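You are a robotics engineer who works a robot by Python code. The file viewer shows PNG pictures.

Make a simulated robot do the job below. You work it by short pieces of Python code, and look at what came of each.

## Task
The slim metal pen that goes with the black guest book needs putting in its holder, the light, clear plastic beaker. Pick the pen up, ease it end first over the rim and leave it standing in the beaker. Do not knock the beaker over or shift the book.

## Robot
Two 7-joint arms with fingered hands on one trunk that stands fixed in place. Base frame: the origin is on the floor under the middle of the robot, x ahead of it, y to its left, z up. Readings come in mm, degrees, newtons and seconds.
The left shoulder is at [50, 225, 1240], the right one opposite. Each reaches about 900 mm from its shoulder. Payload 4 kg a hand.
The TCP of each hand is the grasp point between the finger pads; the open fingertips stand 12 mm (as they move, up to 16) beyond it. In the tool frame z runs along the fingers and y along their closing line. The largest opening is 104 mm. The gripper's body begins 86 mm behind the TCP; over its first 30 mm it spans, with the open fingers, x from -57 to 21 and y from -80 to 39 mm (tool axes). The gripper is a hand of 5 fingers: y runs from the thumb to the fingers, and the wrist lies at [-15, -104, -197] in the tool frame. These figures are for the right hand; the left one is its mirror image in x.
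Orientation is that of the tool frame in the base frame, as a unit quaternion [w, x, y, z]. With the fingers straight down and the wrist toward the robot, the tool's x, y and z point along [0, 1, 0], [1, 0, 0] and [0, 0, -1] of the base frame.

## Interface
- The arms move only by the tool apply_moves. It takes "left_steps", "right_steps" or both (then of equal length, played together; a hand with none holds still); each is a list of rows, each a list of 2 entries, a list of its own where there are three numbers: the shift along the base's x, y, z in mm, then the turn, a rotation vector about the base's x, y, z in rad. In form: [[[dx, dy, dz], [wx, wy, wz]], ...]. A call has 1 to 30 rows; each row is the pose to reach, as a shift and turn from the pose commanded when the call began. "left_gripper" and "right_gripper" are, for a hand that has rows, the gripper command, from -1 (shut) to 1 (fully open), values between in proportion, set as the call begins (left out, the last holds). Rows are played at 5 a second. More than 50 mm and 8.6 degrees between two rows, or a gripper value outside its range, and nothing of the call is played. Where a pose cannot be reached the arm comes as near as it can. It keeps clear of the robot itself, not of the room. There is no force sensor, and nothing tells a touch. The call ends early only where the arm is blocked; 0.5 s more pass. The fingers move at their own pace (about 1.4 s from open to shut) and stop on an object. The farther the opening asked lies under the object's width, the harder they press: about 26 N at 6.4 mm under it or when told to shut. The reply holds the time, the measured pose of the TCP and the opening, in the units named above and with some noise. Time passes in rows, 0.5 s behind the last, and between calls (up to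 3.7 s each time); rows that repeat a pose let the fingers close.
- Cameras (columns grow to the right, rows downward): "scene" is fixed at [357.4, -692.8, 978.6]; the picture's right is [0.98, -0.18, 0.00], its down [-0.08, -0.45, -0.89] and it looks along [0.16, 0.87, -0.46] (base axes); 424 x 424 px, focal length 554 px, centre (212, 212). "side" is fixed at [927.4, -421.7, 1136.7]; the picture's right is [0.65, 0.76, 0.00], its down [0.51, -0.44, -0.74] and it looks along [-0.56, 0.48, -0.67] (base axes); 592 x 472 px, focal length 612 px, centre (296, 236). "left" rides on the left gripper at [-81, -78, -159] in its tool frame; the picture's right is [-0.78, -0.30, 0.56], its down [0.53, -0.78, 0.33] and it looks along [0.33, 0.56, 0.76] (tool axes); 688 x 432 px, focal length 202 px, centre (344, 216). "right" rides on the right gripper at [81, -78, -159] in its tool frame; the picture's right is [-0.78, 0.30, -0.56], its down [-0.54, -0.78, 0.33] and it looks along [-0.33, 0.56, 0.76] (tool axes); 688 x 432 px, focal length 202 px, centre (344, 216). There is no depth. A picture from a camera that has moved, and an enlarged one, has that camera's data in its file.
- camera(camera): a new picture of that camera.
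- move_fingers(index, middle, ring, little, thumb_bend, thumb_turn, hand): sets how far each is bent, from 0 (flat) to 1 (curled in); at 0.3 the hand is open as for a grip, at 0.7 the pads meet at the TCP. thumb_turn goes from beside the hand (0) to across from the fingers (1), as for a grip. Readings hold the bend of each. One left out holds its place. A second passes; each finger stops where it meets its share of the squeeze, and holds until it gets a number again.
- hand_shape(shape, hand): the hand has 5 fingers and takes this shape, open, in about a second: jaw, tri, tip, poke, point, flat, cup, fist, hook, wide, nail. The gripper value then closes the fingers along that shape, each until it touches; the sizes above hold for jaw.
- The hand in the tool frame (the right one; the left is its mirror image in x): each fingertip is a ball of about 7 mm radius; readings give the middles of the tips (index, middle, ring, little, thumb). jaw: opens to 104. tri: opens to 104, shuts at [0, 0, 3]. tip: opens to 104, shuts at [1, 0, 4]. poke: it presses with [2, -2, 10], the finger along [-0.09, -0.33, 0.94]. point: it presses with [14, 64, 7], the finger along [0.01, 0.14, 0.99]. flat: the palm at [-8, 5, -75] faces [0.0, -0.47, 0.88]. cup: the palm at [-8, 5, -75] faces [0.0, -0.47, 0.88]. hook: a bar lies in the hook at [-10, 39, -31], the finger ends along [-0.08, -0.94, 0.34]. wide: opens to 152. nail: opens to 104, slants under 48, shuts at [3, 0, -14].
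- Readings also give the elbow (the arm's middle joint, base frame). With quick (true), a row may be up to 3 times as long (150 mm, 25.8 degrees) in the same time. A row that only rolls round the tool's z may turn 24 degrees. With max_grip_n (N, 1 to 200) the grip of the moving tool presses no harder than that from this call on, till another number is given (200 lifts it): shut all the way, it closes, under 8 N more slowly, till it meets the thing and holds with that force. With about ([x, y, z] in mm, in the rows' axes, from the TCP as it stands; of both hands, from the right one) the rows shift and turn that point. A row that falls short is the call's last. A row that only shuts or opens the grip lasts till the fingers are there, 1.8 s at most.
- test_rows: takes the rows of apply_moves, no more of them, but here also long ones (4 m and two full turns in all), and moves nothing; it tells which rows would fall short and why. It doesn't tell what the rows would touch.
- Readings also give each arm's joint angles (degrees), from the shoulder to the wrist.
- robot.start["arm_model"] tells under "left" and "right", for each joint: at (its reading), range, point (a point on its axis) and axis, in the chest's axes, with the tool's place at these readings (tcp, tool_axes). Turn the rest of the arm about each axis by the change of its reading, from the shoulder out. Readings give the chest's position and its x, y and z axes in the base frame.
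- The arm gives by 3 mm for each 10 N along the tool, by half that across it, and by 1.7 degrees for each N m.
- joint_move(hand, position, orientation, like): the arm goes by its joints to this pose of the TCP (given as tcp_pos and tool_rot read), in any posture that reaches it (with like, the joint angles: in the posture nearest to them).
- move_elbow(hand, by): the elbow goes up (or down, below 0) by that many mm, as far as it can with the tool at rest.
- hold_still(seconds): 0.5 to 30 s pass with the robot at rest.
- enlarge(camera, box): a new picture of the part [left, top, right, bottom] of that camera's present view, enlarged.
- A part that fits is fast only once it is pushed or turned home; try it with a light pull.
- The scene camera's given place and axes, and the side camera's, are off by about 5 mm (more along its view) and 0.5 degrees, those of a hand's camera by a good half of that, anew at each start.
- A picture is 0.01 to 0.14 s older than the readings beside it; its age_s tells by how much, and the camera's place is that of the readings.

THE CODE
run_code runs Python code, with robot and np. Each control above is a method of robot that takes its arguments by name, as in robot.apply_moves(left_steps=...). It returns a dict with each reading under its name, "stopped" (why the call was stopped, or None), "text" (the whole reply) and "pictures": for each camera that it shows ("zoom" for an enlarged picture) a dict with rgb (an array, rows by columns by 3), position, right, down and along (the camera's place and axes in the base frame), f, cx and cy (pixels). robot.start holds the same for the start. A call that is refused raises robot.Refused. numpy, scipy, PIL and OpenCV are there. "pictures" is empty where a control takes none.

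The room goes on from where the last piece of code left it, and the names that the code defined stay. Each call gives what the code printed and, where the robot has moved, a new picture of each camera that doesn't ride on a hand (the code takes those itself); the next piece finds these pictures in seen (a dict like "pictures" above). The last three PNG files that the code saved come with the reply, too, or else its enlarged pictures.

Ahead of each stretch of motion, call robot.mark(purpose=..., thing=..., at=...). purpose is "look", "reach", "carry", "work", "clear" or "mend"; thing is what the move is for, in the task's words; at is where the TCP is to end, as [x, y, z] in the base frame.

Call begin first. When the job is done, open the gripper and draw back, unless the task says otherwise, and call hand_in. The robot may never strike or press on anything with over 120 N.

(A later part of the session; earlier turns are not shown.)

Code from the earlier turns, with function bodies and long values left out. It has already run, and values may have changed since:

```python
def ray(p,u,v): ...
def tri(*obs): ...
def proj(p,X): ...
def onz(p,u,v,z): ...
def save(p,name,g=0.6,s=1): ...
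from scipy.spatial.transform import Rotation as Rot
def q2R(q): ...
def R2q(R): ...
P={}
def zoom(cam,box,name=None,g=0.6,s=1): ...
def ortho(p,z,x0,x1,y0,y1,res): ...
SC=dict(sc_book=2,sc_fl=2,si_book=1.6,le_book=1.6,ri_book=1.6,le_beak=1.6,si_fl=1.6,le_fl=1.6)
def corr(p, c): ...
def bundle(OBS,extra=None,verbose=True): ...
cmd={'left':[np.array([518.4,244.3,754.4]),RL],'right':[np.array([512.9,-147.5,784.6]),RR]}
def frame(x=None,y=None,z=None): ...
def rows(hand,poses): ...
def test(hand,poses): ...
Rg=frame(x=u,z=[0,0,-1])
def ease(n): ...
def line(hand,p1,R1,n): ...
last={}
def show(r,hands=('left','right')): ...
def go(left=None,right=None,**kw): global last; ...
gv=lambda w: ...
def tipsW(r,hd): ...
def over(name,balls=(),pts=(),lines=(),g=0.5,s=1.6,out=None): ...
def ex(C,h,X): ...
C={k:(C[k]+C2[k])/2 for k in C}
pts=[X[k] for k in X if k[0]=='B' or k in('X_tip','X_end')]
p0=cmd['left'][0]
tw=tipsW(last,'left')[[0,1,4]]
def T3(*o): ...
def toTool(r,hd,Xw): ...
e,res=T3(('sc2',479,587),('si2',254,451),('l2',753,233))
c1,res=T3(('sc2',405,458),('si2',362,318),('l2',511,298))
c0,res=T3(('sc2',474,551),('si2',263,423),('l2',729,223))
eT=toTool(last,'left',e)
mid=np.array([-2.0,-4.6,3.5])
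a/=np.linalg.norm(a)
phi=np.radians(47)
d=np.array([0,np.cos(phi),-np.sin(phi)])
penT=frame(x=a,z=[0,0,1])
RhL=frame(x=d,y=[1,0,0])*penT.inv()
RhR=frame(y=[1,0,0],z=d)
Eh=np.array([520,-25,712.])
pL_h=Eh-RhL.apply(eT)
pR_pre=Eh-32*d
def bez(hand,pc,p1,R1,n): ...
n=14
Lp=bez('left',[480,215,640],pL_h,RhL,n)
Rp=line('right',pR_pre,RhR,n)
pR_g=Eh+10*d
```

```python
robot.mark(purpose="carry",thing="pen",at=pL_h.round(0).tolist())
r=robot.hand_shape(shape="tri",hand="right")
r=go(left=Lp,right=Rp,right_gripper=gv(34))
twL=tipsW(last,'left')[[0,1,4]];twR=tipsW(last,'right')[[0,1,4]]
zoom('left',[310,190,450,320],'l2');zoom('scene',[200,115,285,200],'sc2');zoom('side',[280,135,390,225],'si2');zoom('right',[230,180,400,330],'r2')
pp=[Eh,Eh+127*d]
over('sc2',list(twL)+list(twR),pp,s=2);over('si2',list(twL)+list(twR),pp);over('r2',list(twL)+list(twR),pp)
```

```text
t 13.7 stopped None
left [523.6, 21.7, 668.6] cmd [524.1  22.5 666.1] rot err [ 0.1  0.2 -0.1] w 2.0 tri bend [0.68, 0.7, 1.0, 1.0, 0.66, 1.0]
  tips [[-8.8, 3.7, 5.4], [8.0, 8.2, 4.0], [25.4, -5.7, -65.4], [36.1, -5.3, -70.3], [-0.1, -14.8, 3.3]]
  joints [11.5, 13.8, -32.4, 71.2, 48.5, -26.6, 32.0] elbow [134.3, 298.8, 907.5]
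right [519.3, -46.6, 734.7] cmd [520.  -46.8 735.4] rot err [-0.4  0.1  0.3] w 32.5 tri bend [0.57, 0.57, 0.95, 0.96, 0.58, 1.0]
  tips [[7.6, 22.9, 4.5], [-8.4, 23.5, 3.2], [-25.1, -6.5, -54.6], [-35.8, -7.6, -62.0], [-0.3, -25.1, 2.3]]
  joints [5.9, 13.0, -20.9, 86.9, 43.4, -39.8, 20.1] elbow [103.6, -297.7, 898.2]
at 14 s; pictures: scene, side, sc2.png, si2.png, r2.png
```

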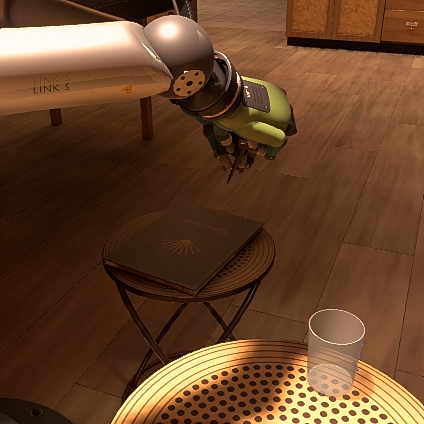

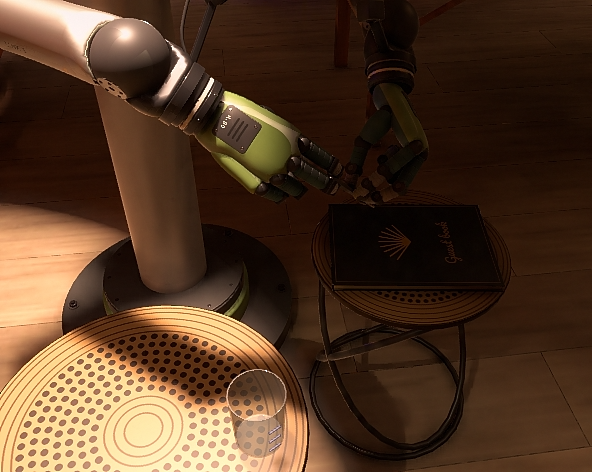

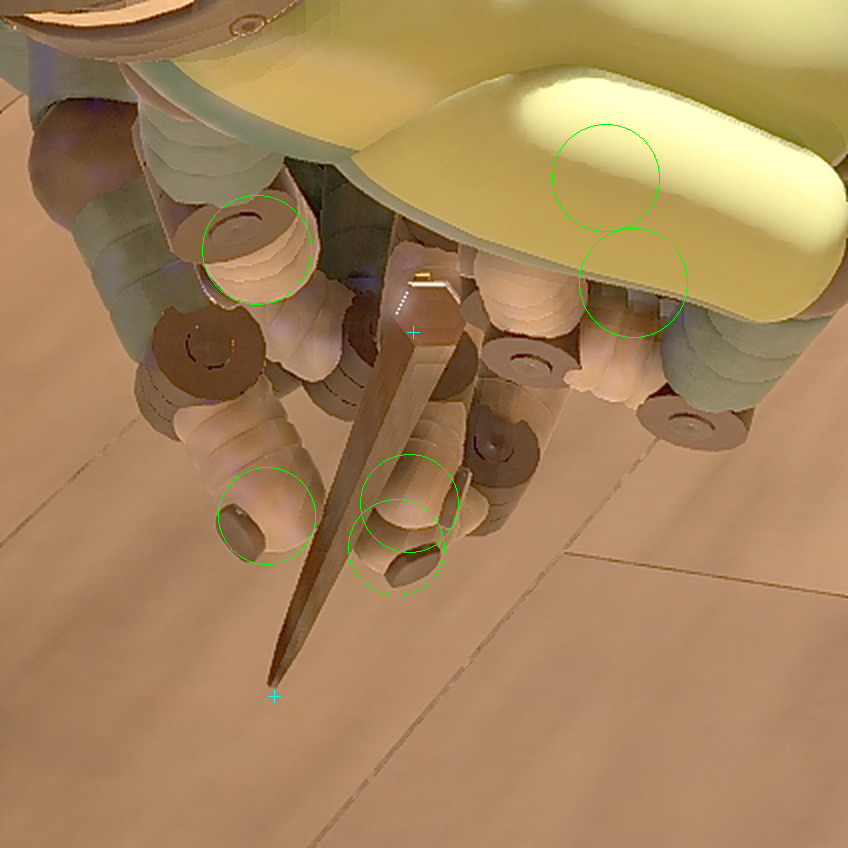

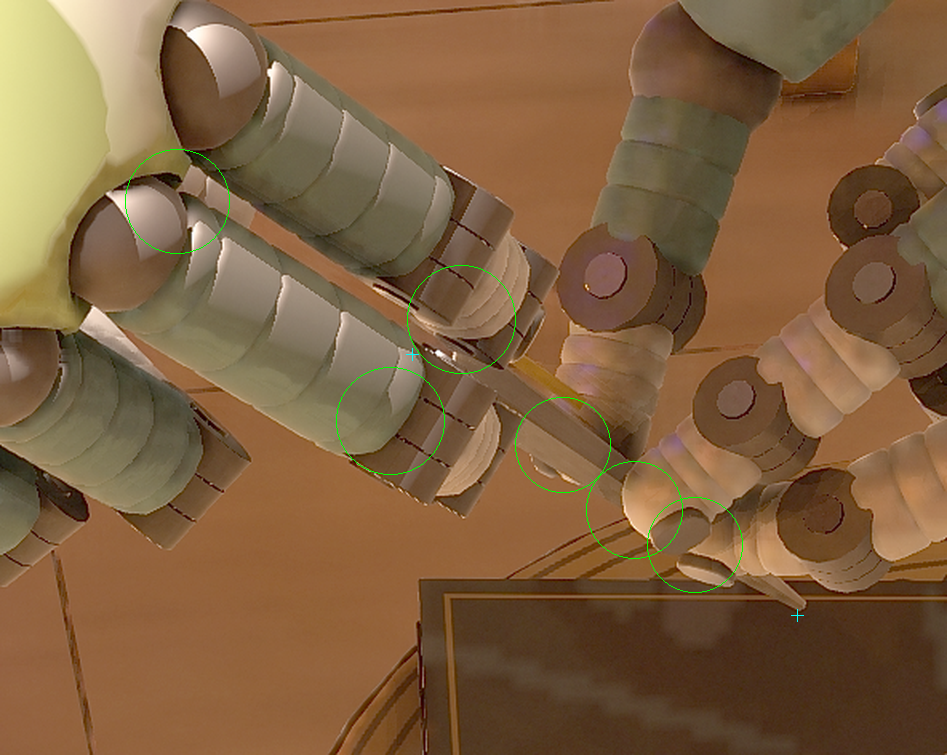

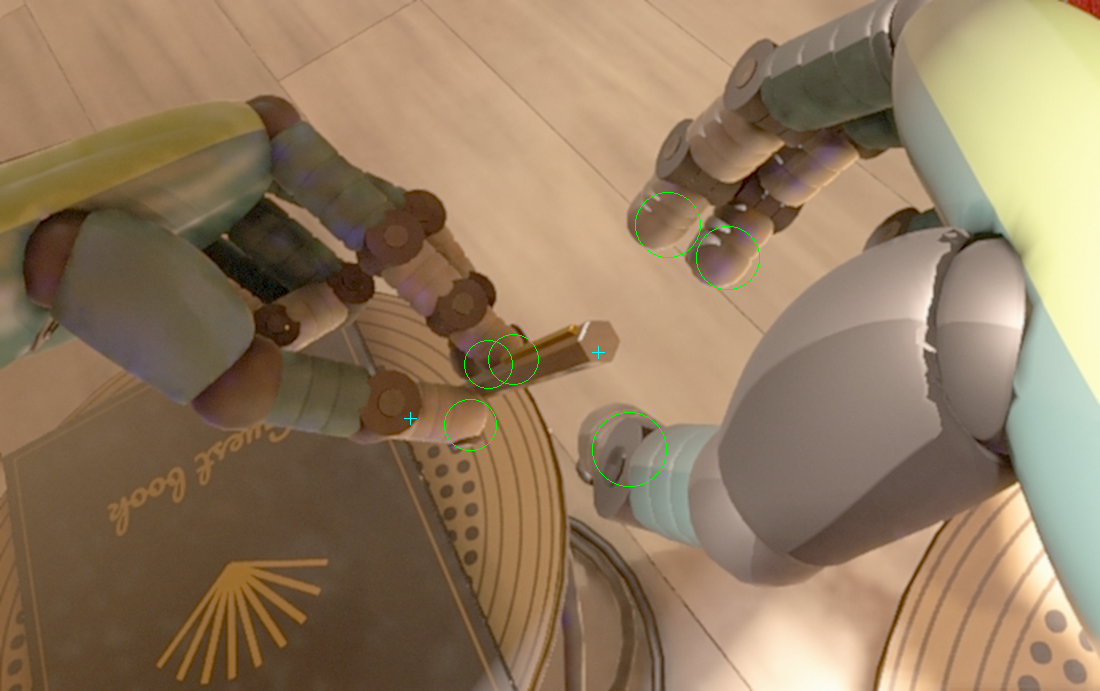

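```python
zoom('left',[300,170,490,320],'l2');over('l2',list(twL)+list(twR),pp)
zoom('right',[285,200,365,300],'r3');over('r3',list(twL)+list(twR),pp)
print(T3(('sc2',430,315),('r2',601,342)))
print(T3(('sc2',272,686),('si2',804,607)))
for n,hd,o in(('l2','left',[-81,-78,-159]),('r3','right',[81,-78,-159]),('r2','right',[81,-78,-159])):
    print(n,P[n]['position'],(np.array(last[hd+'_tcp_pos'])+q2R(last[hd+'_tool_rot']).apply(o)).round(1),(cmd[hd][0]+cmd[hd][1].apply(o)).round(1))
```

```text
(array([521.9, -25.6, 714.3]), [0.2, 0.2])
(array([520. ,  63.1, 620.1]), [0.0, 0.0])
l2 [464.3  82.2 844.3] [463.2  80.2 844.2] [463.1  81.3 841.4]
r3 [440.1 -94.7 905.7] [441.7 -95.1 906.6] [442.  -96.  906.9]
r2 [440.1 -94.7 905.7] [441.7 -95.1 906.6] [442.  -96.  906.9]
at 14 s; pictures: l2.png, r3.png
```

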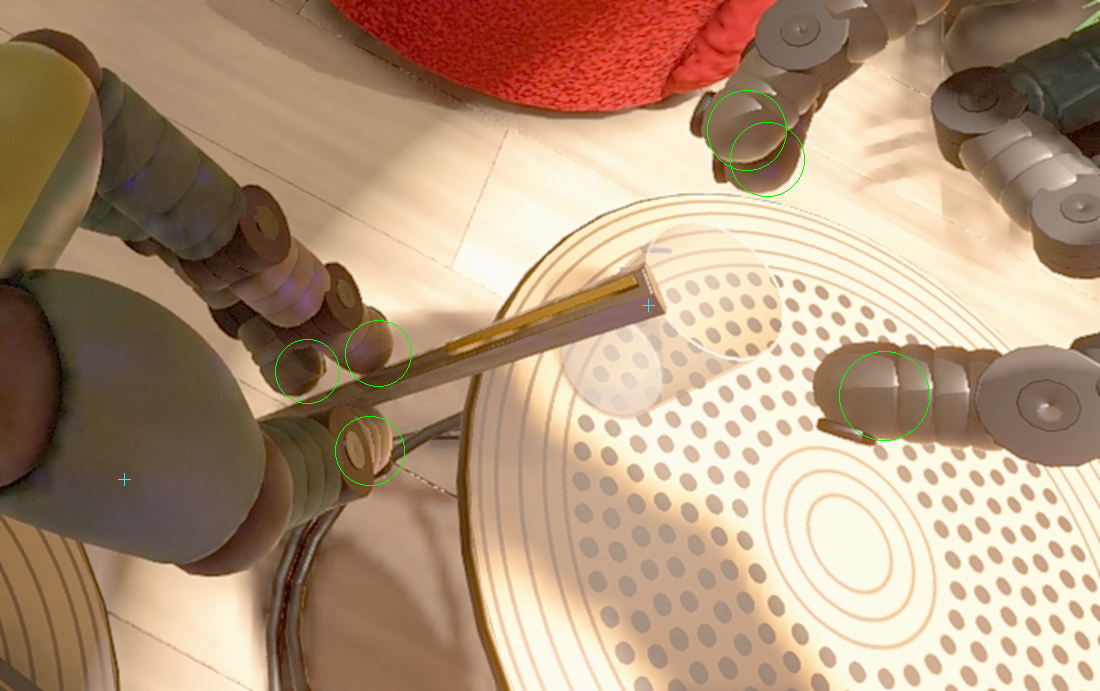

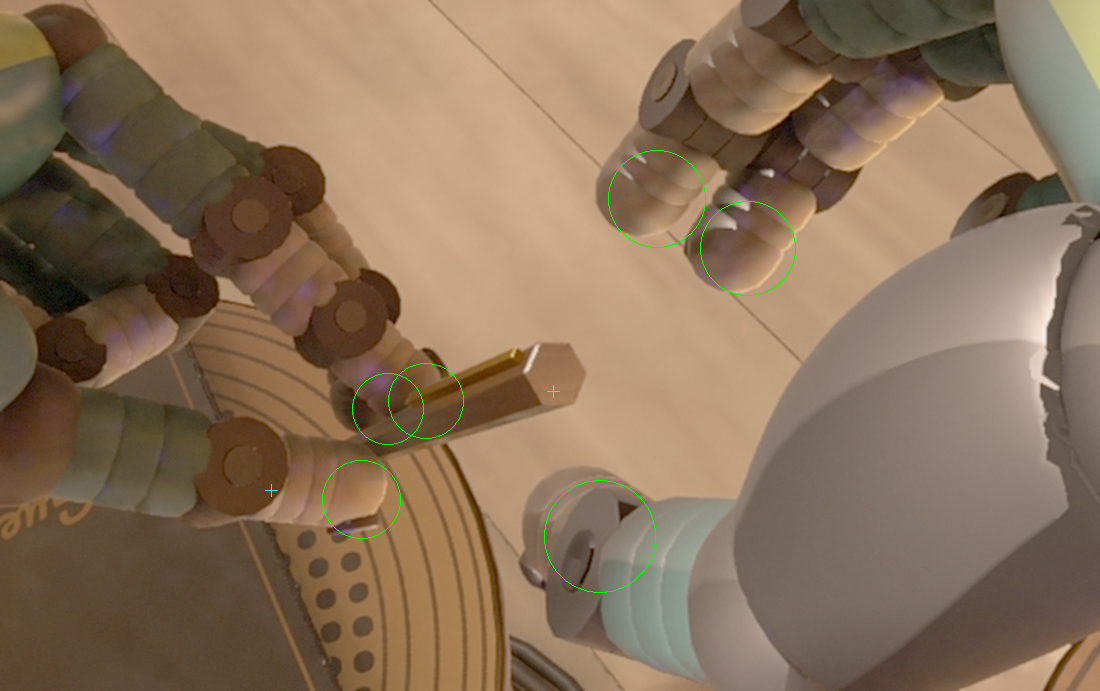

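```python
toC=lambda hd,Xw:cmd[hd][1].inv().apply(np.array(Xw)-cmd[hd][0])
Ew,res=T3(('sc2',430,315),('r3',556,374),('l2',654,289));print('end',Ew,res,toC('right',Ew).round(1))
Tw,res=T3(('sc2',272,686),('si2',804,607));print('tip',Tw,toC('right',Tw).round(1),np.linalg.norm(Tw-Ew))
for nm,o in dict(idx=[('r3',648,188),('l2',742,123)],mid=[('r3',735,245),('l2',762,157)],thb=[('l2',862,385),('r3',580,523),('sc2',264,249)]).items():
    x,res=T3(*o);print(nm,x,res,toC('right',x).round(1))
print(last['right_fingertips'])
print('readings',toC('right',twR).round(1))
```

```text
end [522.  -25.4 714.4] [0.2, 0.3, 0.1] [ 1.3  2.  30. ]
tip [520.   63.1 620.1] [  1.8  -0.  159.3] 129.33963043089304
idx [542.9 -36.4 737.5] [0.1, 0.1] [ 9.1 22.9  5.6]
mid [542.6 -48.7 727.3] [0.1, 0.1] [-6.9 22.6  4.6]
thb [495.8 -42.4 732. ] [0.6, 0.5, 0.3] [  0.9 -24.2   5.5]
[[7.6, 22.9, 4.5], [-8.4, 23.5, 3.2], [-25.1, -6.5, -54.6], [-35.8, -7.6, -62.0], [-0.3, -25.1, 2.3]]
readings [[  7.3  22.2   5.3]
 [ -8.7  22.8   3.9]
 [ -0.7 -25.8   2.9]]
at 14 s; pictures: none, as the robot has not moved
```

```python
pR_g=cmd['right'][0]+RhR.apply([0.3,1.0,39.5])
robot.mark(purpose="reach",thing="pen",at=pR_g.round(0).tolist())
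r=go(right=line('right',pR_g,RhR,5))
twL=tipsW(last,'left')[[0,1,4]];twR=tipsW(last,'right')[[0,1,4]]
pp=[Ew,Tw]
zoom('left',[300,170,490,320],'l2');over('l2',twR,pp)
zoom('right',[285,200,365,300],'r3');over('r3',twR,pp)
zoom('scene',[200,115,285,200],'sc2');over('sc2',twR,pp,s=2)
```

```text
t 15.2 stopped None
right [521.5, -18.2, 707.2] cmd [521.  -19.7 706.7] rot err [-0.2 -0.1  0.2] w 32.5 tri bend [0.57, 0.57, 0.95, 0.96, 0.58, 1.0]
  tips [[7.6, 22.9, 4.5], [-8.4, 23.5, 3.2], [-25.1, -6.5, -54.6], [-35.8, -7.6, -62.0], [-0.3, -25.1, 2.3]]
  joints [7.9, 11.5, -25.6, 80.6, 42.5, -34.0, 20.9] elbow [114.2, -286.8, 899.5]
at 15 s; pictures: scene, side, l2.png, r3.png, sc2.png
```

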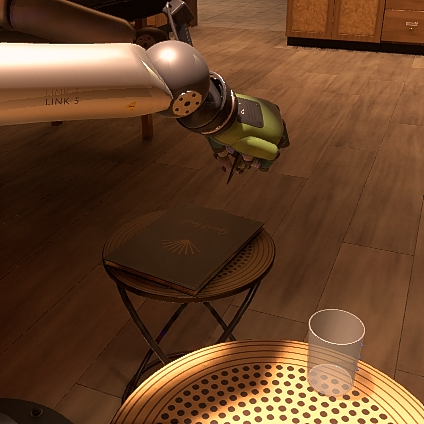

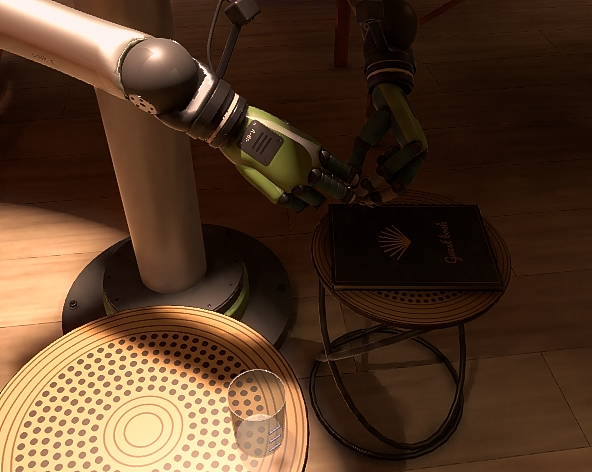

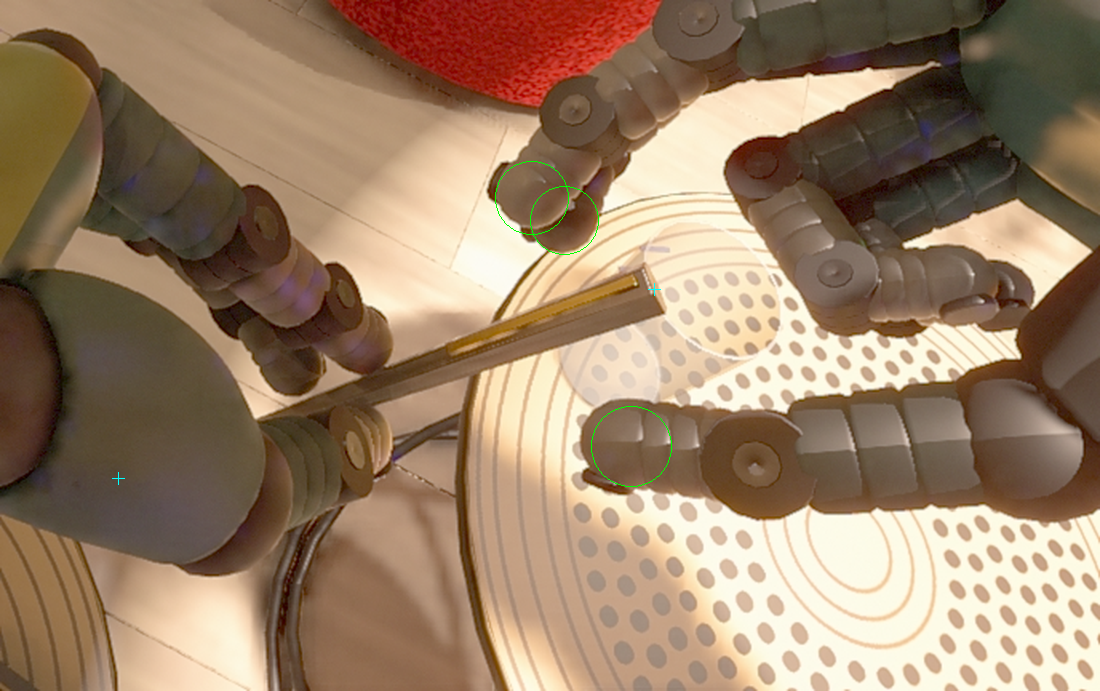

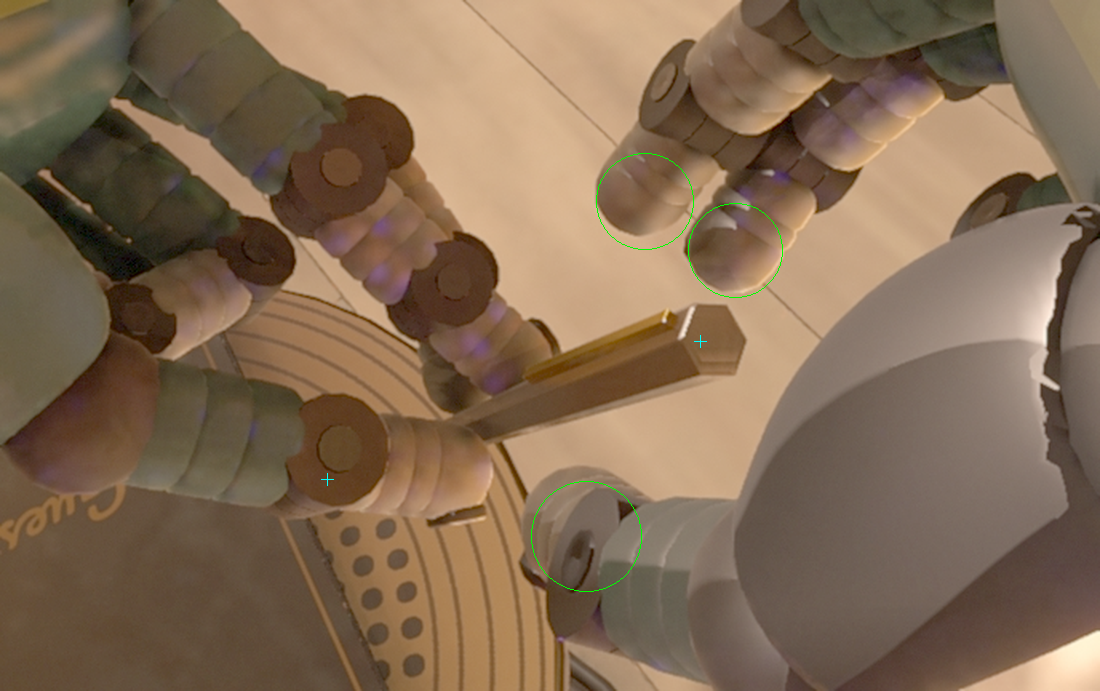

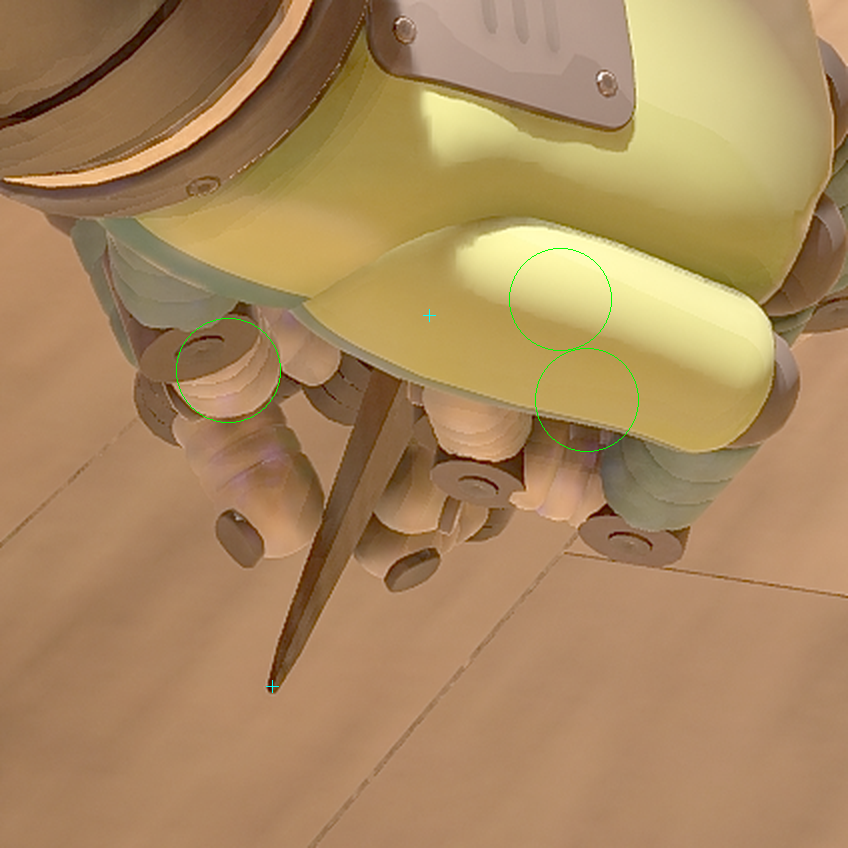

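```python
Ew2,res=T3(('r3',712,339),('l2',654,289));print('end',Ew2,res,toC('right',Ew2).round(1))
for nm,o in dict(idx=[('r3',648,188),('l2',532,195)],mid=[('r3',735,245),('l2',562,219)],thb=[('l2',625,440),('r3',580,523)]).items():
    x,res=T3(*o);print(nm,x,res,toC('right',x).round(1))
```

```text
end [522.9 -26.5 713.1] [0.3, 0.3] [-0.6  1.9 -9.3]
idx [545.4  -9.6 709.7] [0.7, 0.7] [ 9.4 24.4  4.7]
mid [545.6 -21.9 699.2] [0.3, 0.3] [-6.8 24.6  4. ]
thb [497.5 -15.8 705.9] [0.1, 0.1] [  2.3 -23.5   3.2]
at 15 s; pictures: none, as the robot has not moved
```

```python
pR_g2=pR_g+RhR.apply([-1.7,0,0])
robot.mark(purpose="reach",thing="pen",at=pR_g2.round(0).tolist())
r=go(right=[(pR_g2,RhR)]*3,right_gripper=-1,max_grip_n=7.5)
show(r,['left'])
twR=tipsW(last,'right')[[0,1,4]]
zoom('left',[320,190,440,300],'l2');over('l2',twR,pp)
zoom('right',[285,200,365,300],'r3');over('r3',twR,pp)
zoom('side',[280,135,390,225],'si2');over('si2',twR,pp)
```

```text
t 16.2 stopped None
right [520.6, -20.3, 707.8] cmd [521.  -20.9 705.6] rot err [-0.4 -0.1  0.2] w 9.2 tri bend [0.66, 0.67, 0.95, 0.96, 0.66, 1.0]
  tips [[9.5, 10.4, 3.6], [-8.8, 12.0, 3.7], [-25.1, -6.5, -54.6], [-35.8, -7.6, -62.0], [0.0, -13.2, 3.3]]
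  joints [7.9, 11.7, -25.6, 80.5, 42.8, -33.8, 20.7] elbow [114.6, -285.9, 899.8]
t 16.2 stopped None
left [523.5, 21.8, 668.6] cmd [524.1  22.5 666.1] rot err [ 0.1  0.2 -0.1] w 2.0 tri bend [0.68, 0.7, 1.0, 1.0, 0.66, 1.0]
  tips [[-8.8, 3.7, 5.4], [8.0, 8.2, 4.0], [25.4, -5.7, -65.4], [36.1, -5.3, -70.3], [-0.1, -14.8, 3.3]]
  joints [11.5, 13.8, -32.4, 71.3, 48.4, -26.6, 32.1] elbow [134.3, 298.8, 907.5]
at 16 s; pictures: scene, side, l2.png, r3.png, si2.png
```

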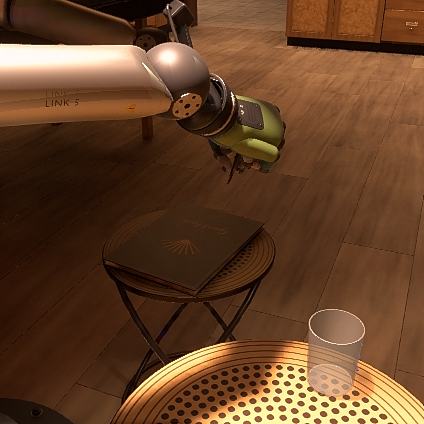

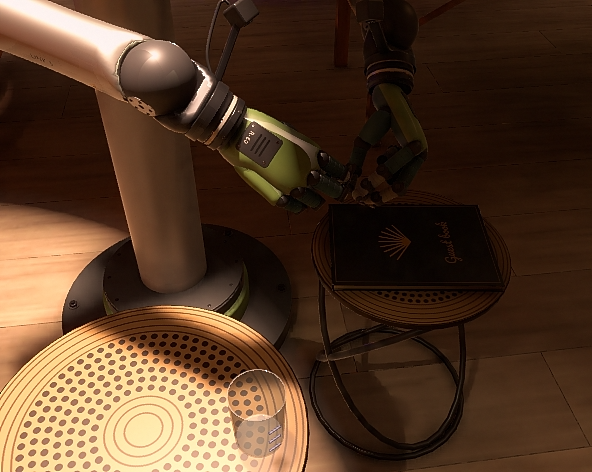

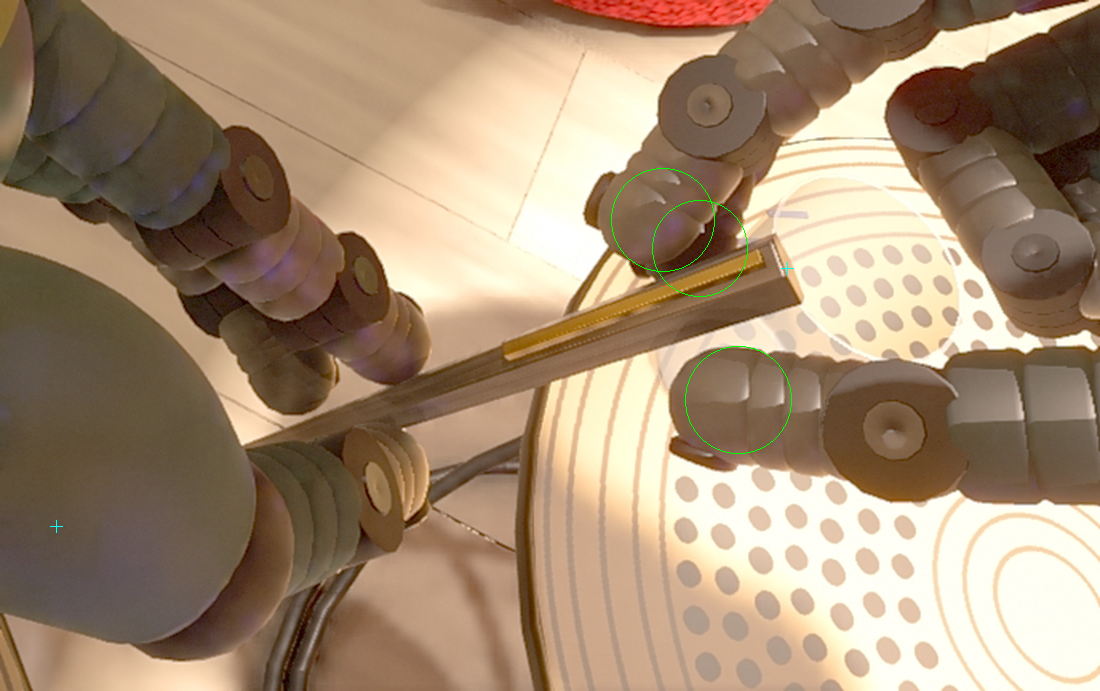

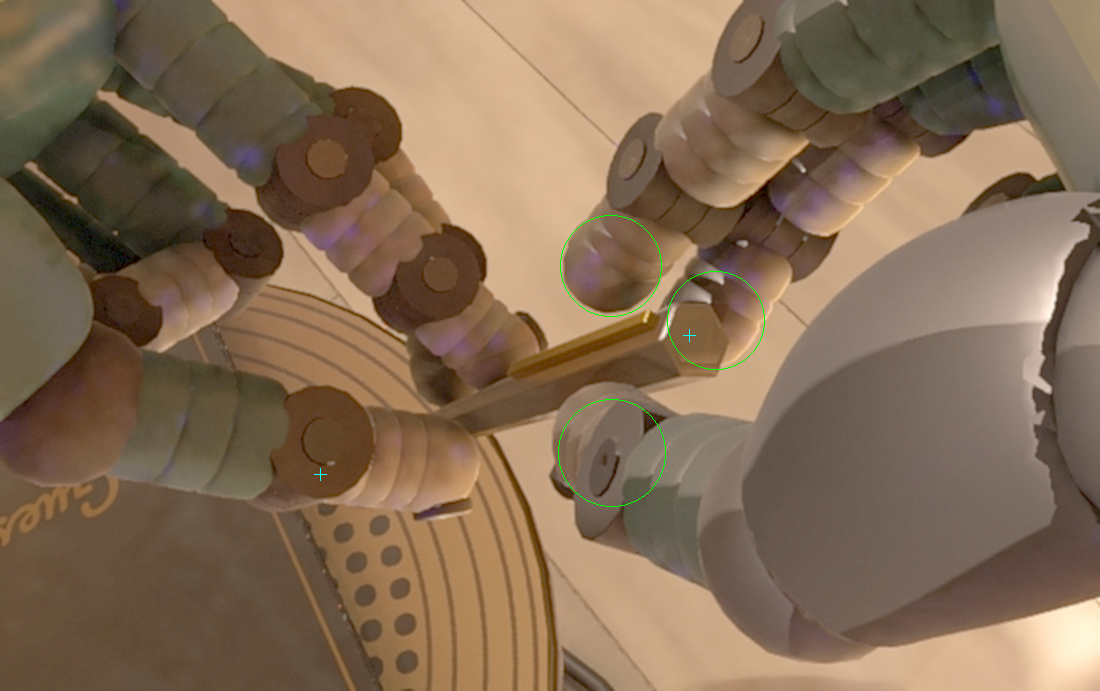

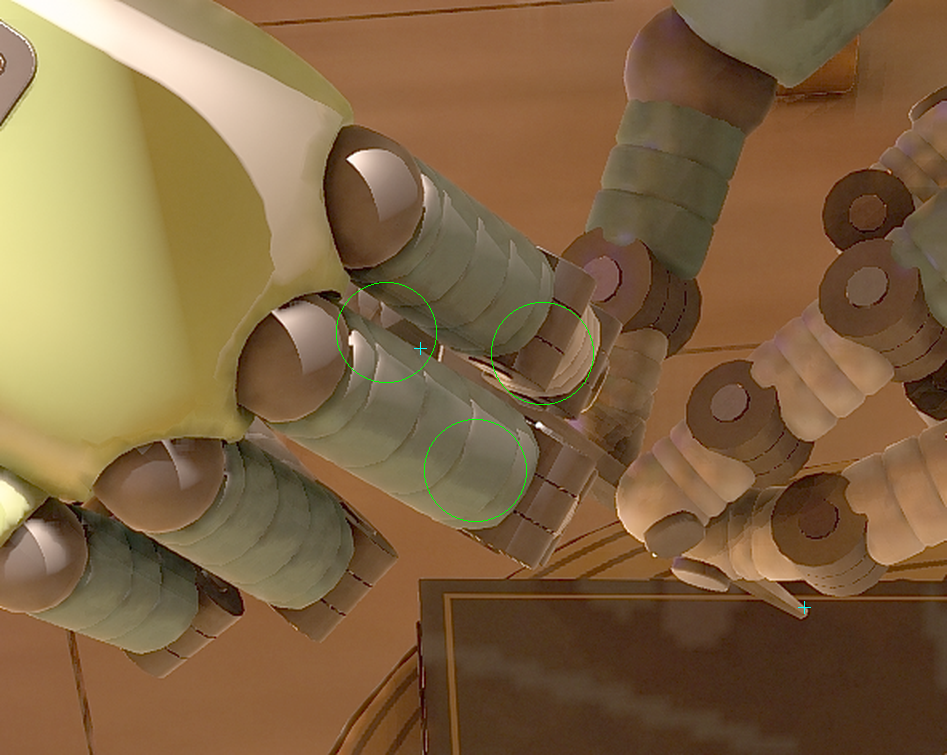

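```python
r=robot.hold_still(seconds=0.5);last=r;show(r)
twR=tipsW(last,'right')[[0,1,4]]
zoom('left',[320,190,440,300],'l2');over('l2',twR,pp)
zoom('right',[285,200,365,300],'r3');over('r3',twR,pp)
zoom('side',[280,135,390,225],'si2');over('si2',twR,pp)
```

```text
t 16.8 stopped None
left [523.4, 21.7, 668.6] cmd [524.1  22.5 666.1] rot err [ 0.1  0.2 -0.1] w 2.0 tri bend [0.68, 0.69, 1.0, 1.0, 0.66, 1.0]
  tips [[-8.8, 3.7, 5.4], [8.0, 8.2, 4.0], [25.4, -5.7, -65.4], [36.1, -5.3, -70.3], [-0.1, -14.8, 3.3]]
  joints [11.5, 13.8, -32.4, 71.3, 48.4, -26.6, 32.1] elbow [134.3, 298.8, 907.5]
right [520.6, -20.2, 707.7] cmd [521.  -20.9 705.6] rot err [-0.4 -0.1  0.2] w 4.6 tri bend [0.7, 0.68, 0.97, 0.98, 0.68, 1.0]
  tips [[9.2, 7.1, 4.2], [-9.1, 10.8, 3.2], [-25.4, -6.7, -57.9], [-35.9, -8.4, -64.3], [-0.2, -10.6, 2.0]]
  joints [7.9, 11.7, -25.6, 80.5, 42.8, -33.8, 20.7] elbow [114.6, -285.9, 899.8]
at 17 s; pictures: scene, side, l2.png, r3.png, si2.png
```

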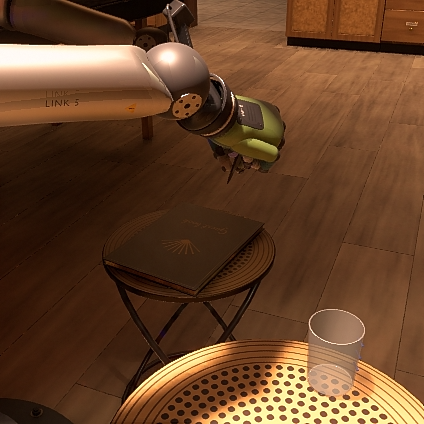

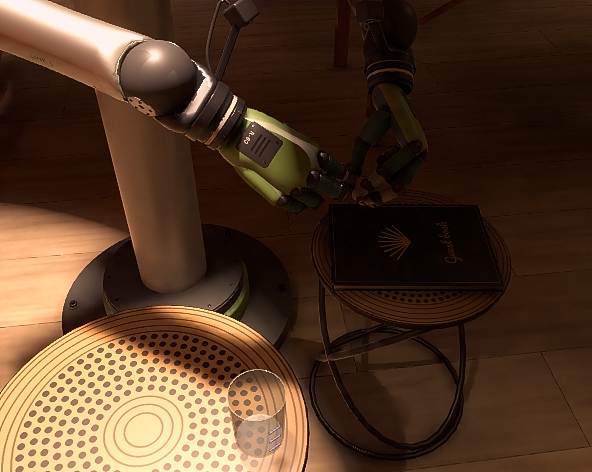

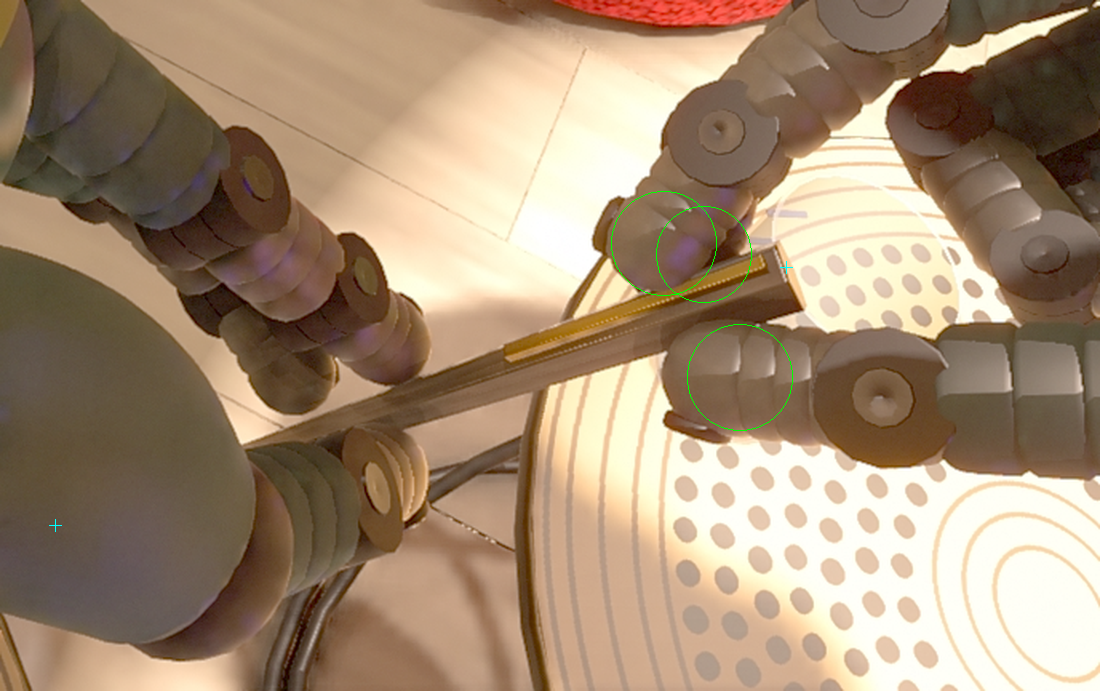

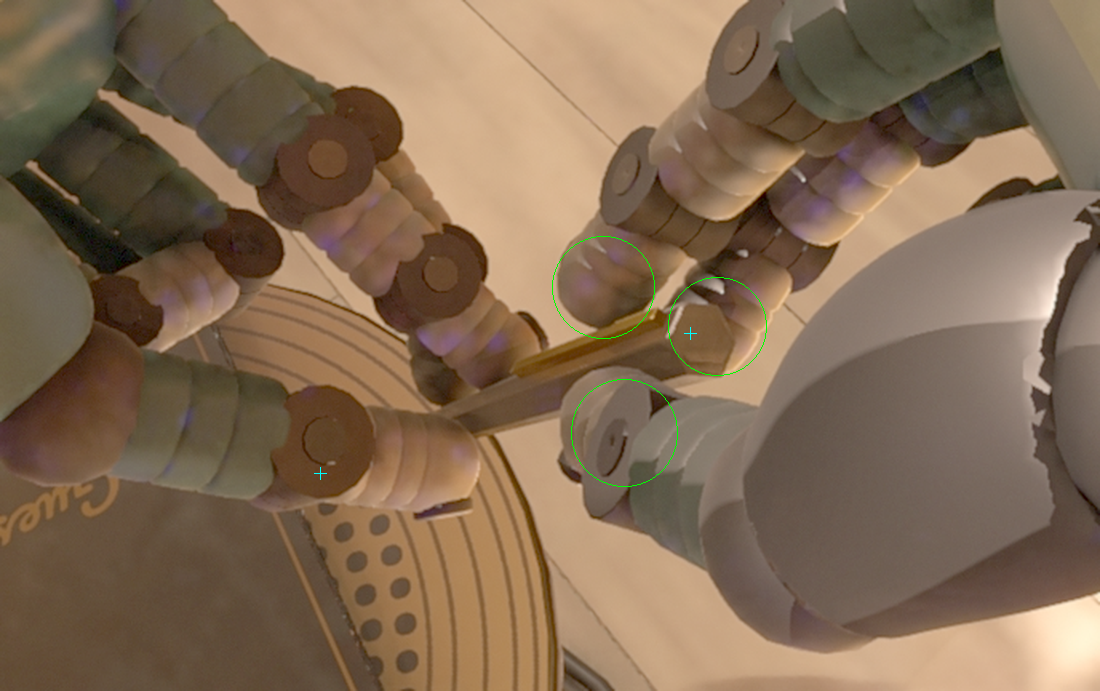

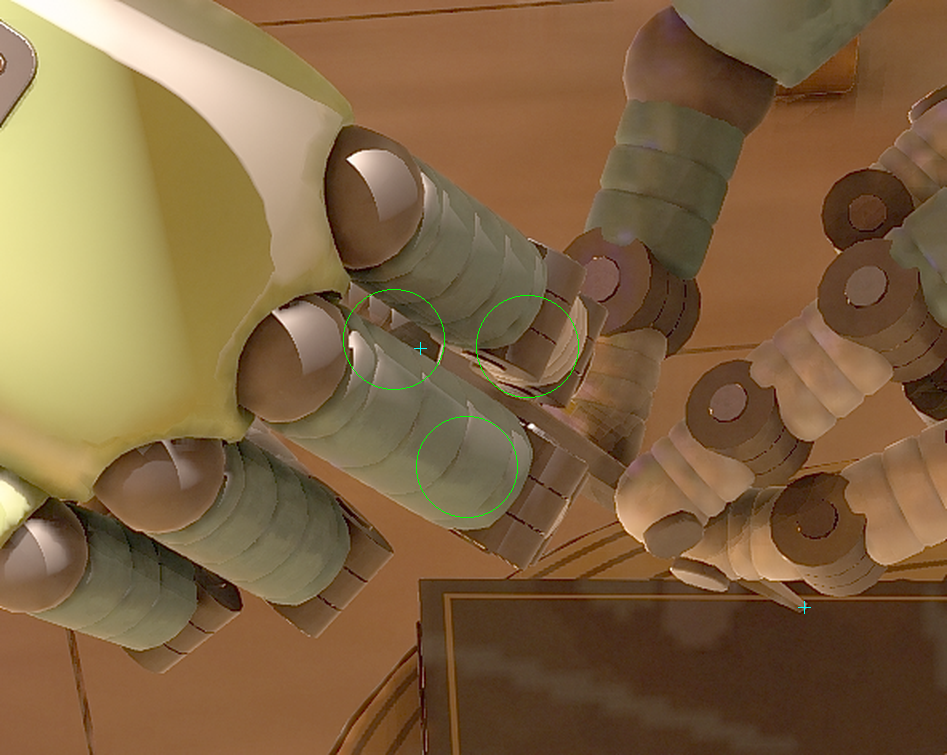

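```python
r=go(right=[(pR_g2,RhR)],right_gripper=-1,max_grip_n=12)
show(r,['left'])
twR=tipsW(last,'right')[[0,1,4]]
zoom('left',[320,190,440,300],'l2');over('l2',twR,pp)
zoom('right',[285,200,365,300],'r3');over('r3',twR,pp)
```

```text
t 17.5 stopped None
right [520.6, -20.2, 707.7] cmd [521.  -20.9 705.6] rot err [-0.3 -0.   0.3] w 4.6 tri bend [0.71, 0.68, 1.0, 1.0, 0.68, 1.0]
  tips [[8.8, 5.1, 3.0], [-7.8, 10.0, 4.1], [-24.1, -6.8, -63.1], [-36.4, -6.8, -68.9], [0.7, -9.2, 1.6]]
  joints [7.9, 11.7, -25.6, 80.5, 42.8, -33.8, 20.6] elbow [114.6, -285.9, 899.8]
t 17.5 stopped None
left [523.5, 21.7, 668.7] cmd [524.1  22.5 666.1] rot err [ 0.1  0.2 -0.1] w 2.0 tri bend [0.67, 0.69, 1.0, 1.0, 0.66, 1.0]
  tips [[-8.8, 3.7, 5.4], [8.0, 8.2, 4.0], [25.4, -5.7, -65.4], [36.1, -5.3, -70.3], [-0.1, -14.8, 3.3]]
  joints [11.5, 13.8, -32.4, 71.3, 48.4, -26.7, 32.1] elbow [134.3, 298.8, 907.5]
at 17 s; pictures: scene, side, l2.png, r3.png
```

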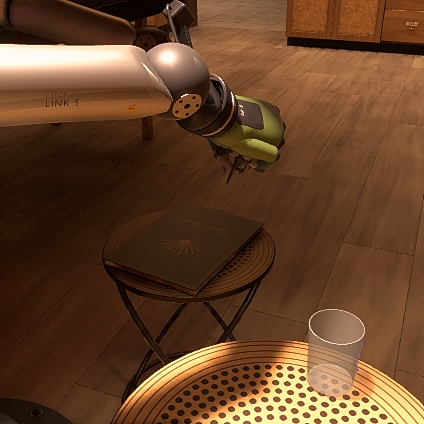

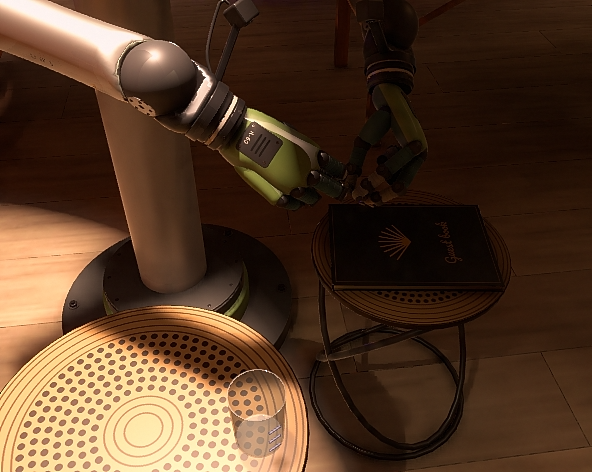

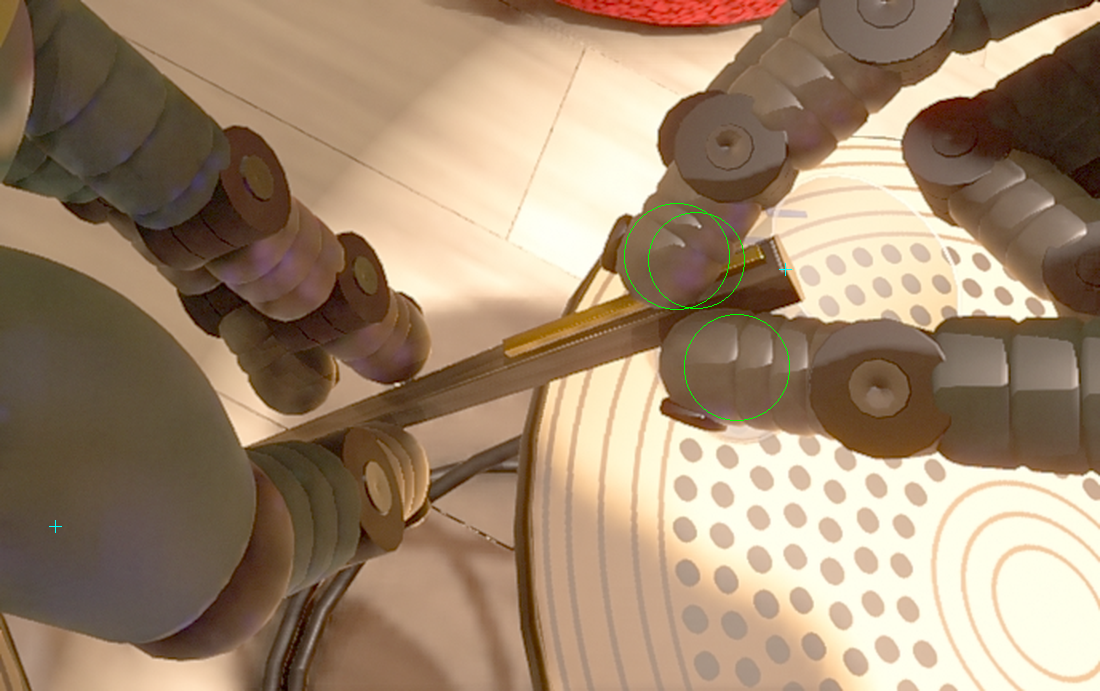

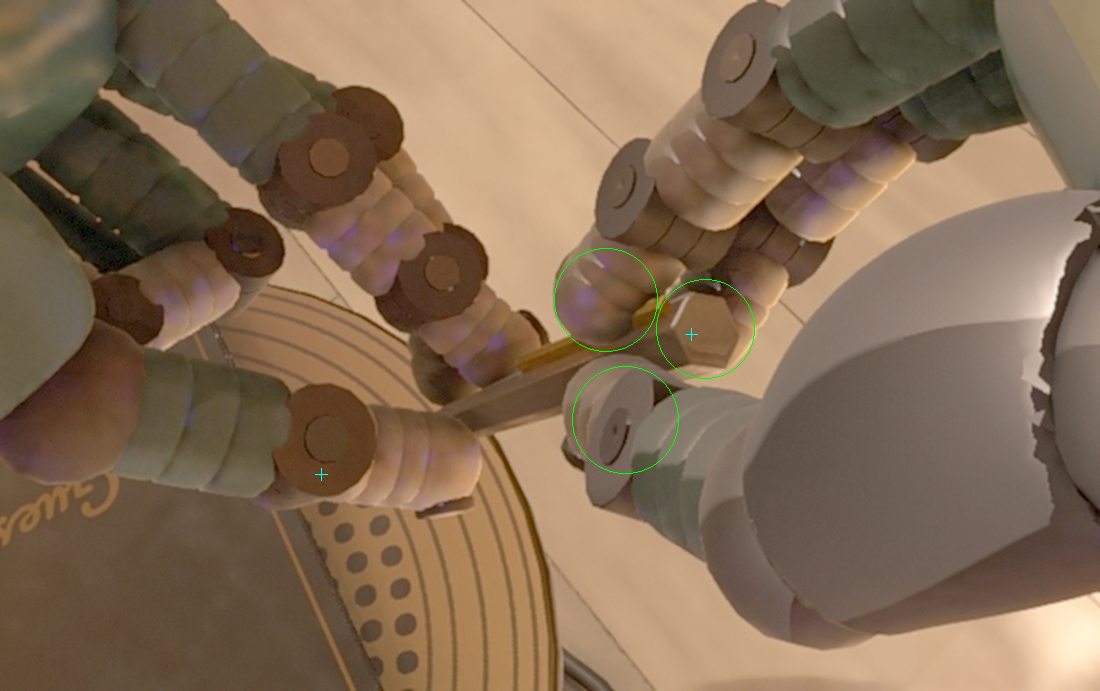

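```python
zL=RhL.as_matrix()[:,2]
p0=cmd['left'][0]
rest=np.array([500,175,760.]);Rrest=Rot.from_rotvec((Rg*RhL.inv()).as_rotvec()*0.4)*RhL
robot.mark(purpose="clear",thing="pen",at=rest.tolist())
pc=p0-90*zL
path=[(p0,RhL)]*2
for s in ease(8):
    k=max(0,(s-0.15)/0.85)
    path.append(((1-s)**2*p0+2*s*(1-s)*pc+s*s*rest,Rot.from_rotvec((Rrest*RhL.inv()).as_rotvec()*k)*RhL))
r=go(left=path,left_gripper=gv(70))
show(r,['right'])
twR=tipsW(last,'right')[[0,1,4]]
zoom('scene',[200,115,285,200],'sc2');over('sc2',twR,pp,s=2)
zoom('right',[250,200,365,320],'r3');over('r3',twR,pp)
zoom('side',[280,135,390,225],'si2');over('si2',twR,pp)
```

```text
t 21.2 stopped None
left [502.0, 173.5, 758.9] cmd [500. 175. 760.] rot err [-0.  -0.   0.1] w 70.8 tri bend [0.43, 0.43, 0.95, 0.96, 0.43, 0.99]
  tips [[-8.2, 42.4, 4.1], [8.6, 42.2, 4.0], [25.9, -7.3, -56.5], [36.2, -9.5, -61.8], [0.3, -43.6, 2.8]]
  joints [3.3, 28.3, -21.0, 102.2, 26.1, -54.0, 50.4] elbow [88.8, 386.2, 931.0]
t 21.2 stopped None
right [520.6, -20.3, 707.7] cmd [521.  -20.9 705.6] rot err [-0.4 -0.1  0.2] w 4.1 tri bend [0.71, 0.68, 1.0, 1.0, 0.69, 1.0]
  tips [[8.1, 3.5, 3.4], [-10.5, 9.5, 4.2], [-26.2, -3.7, -65.0], [-37.3, -5.7, -70.7], [0.4, -8.8, 1.8]]
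  joints [7.9, 11.7, -25.6, 80.5, 42.8, -33.8, 20.7] elbow [114.6, -285.9, 899.8]
at 21 s; pictures: scene, side, sc2.png, r3.png, si2.png
```

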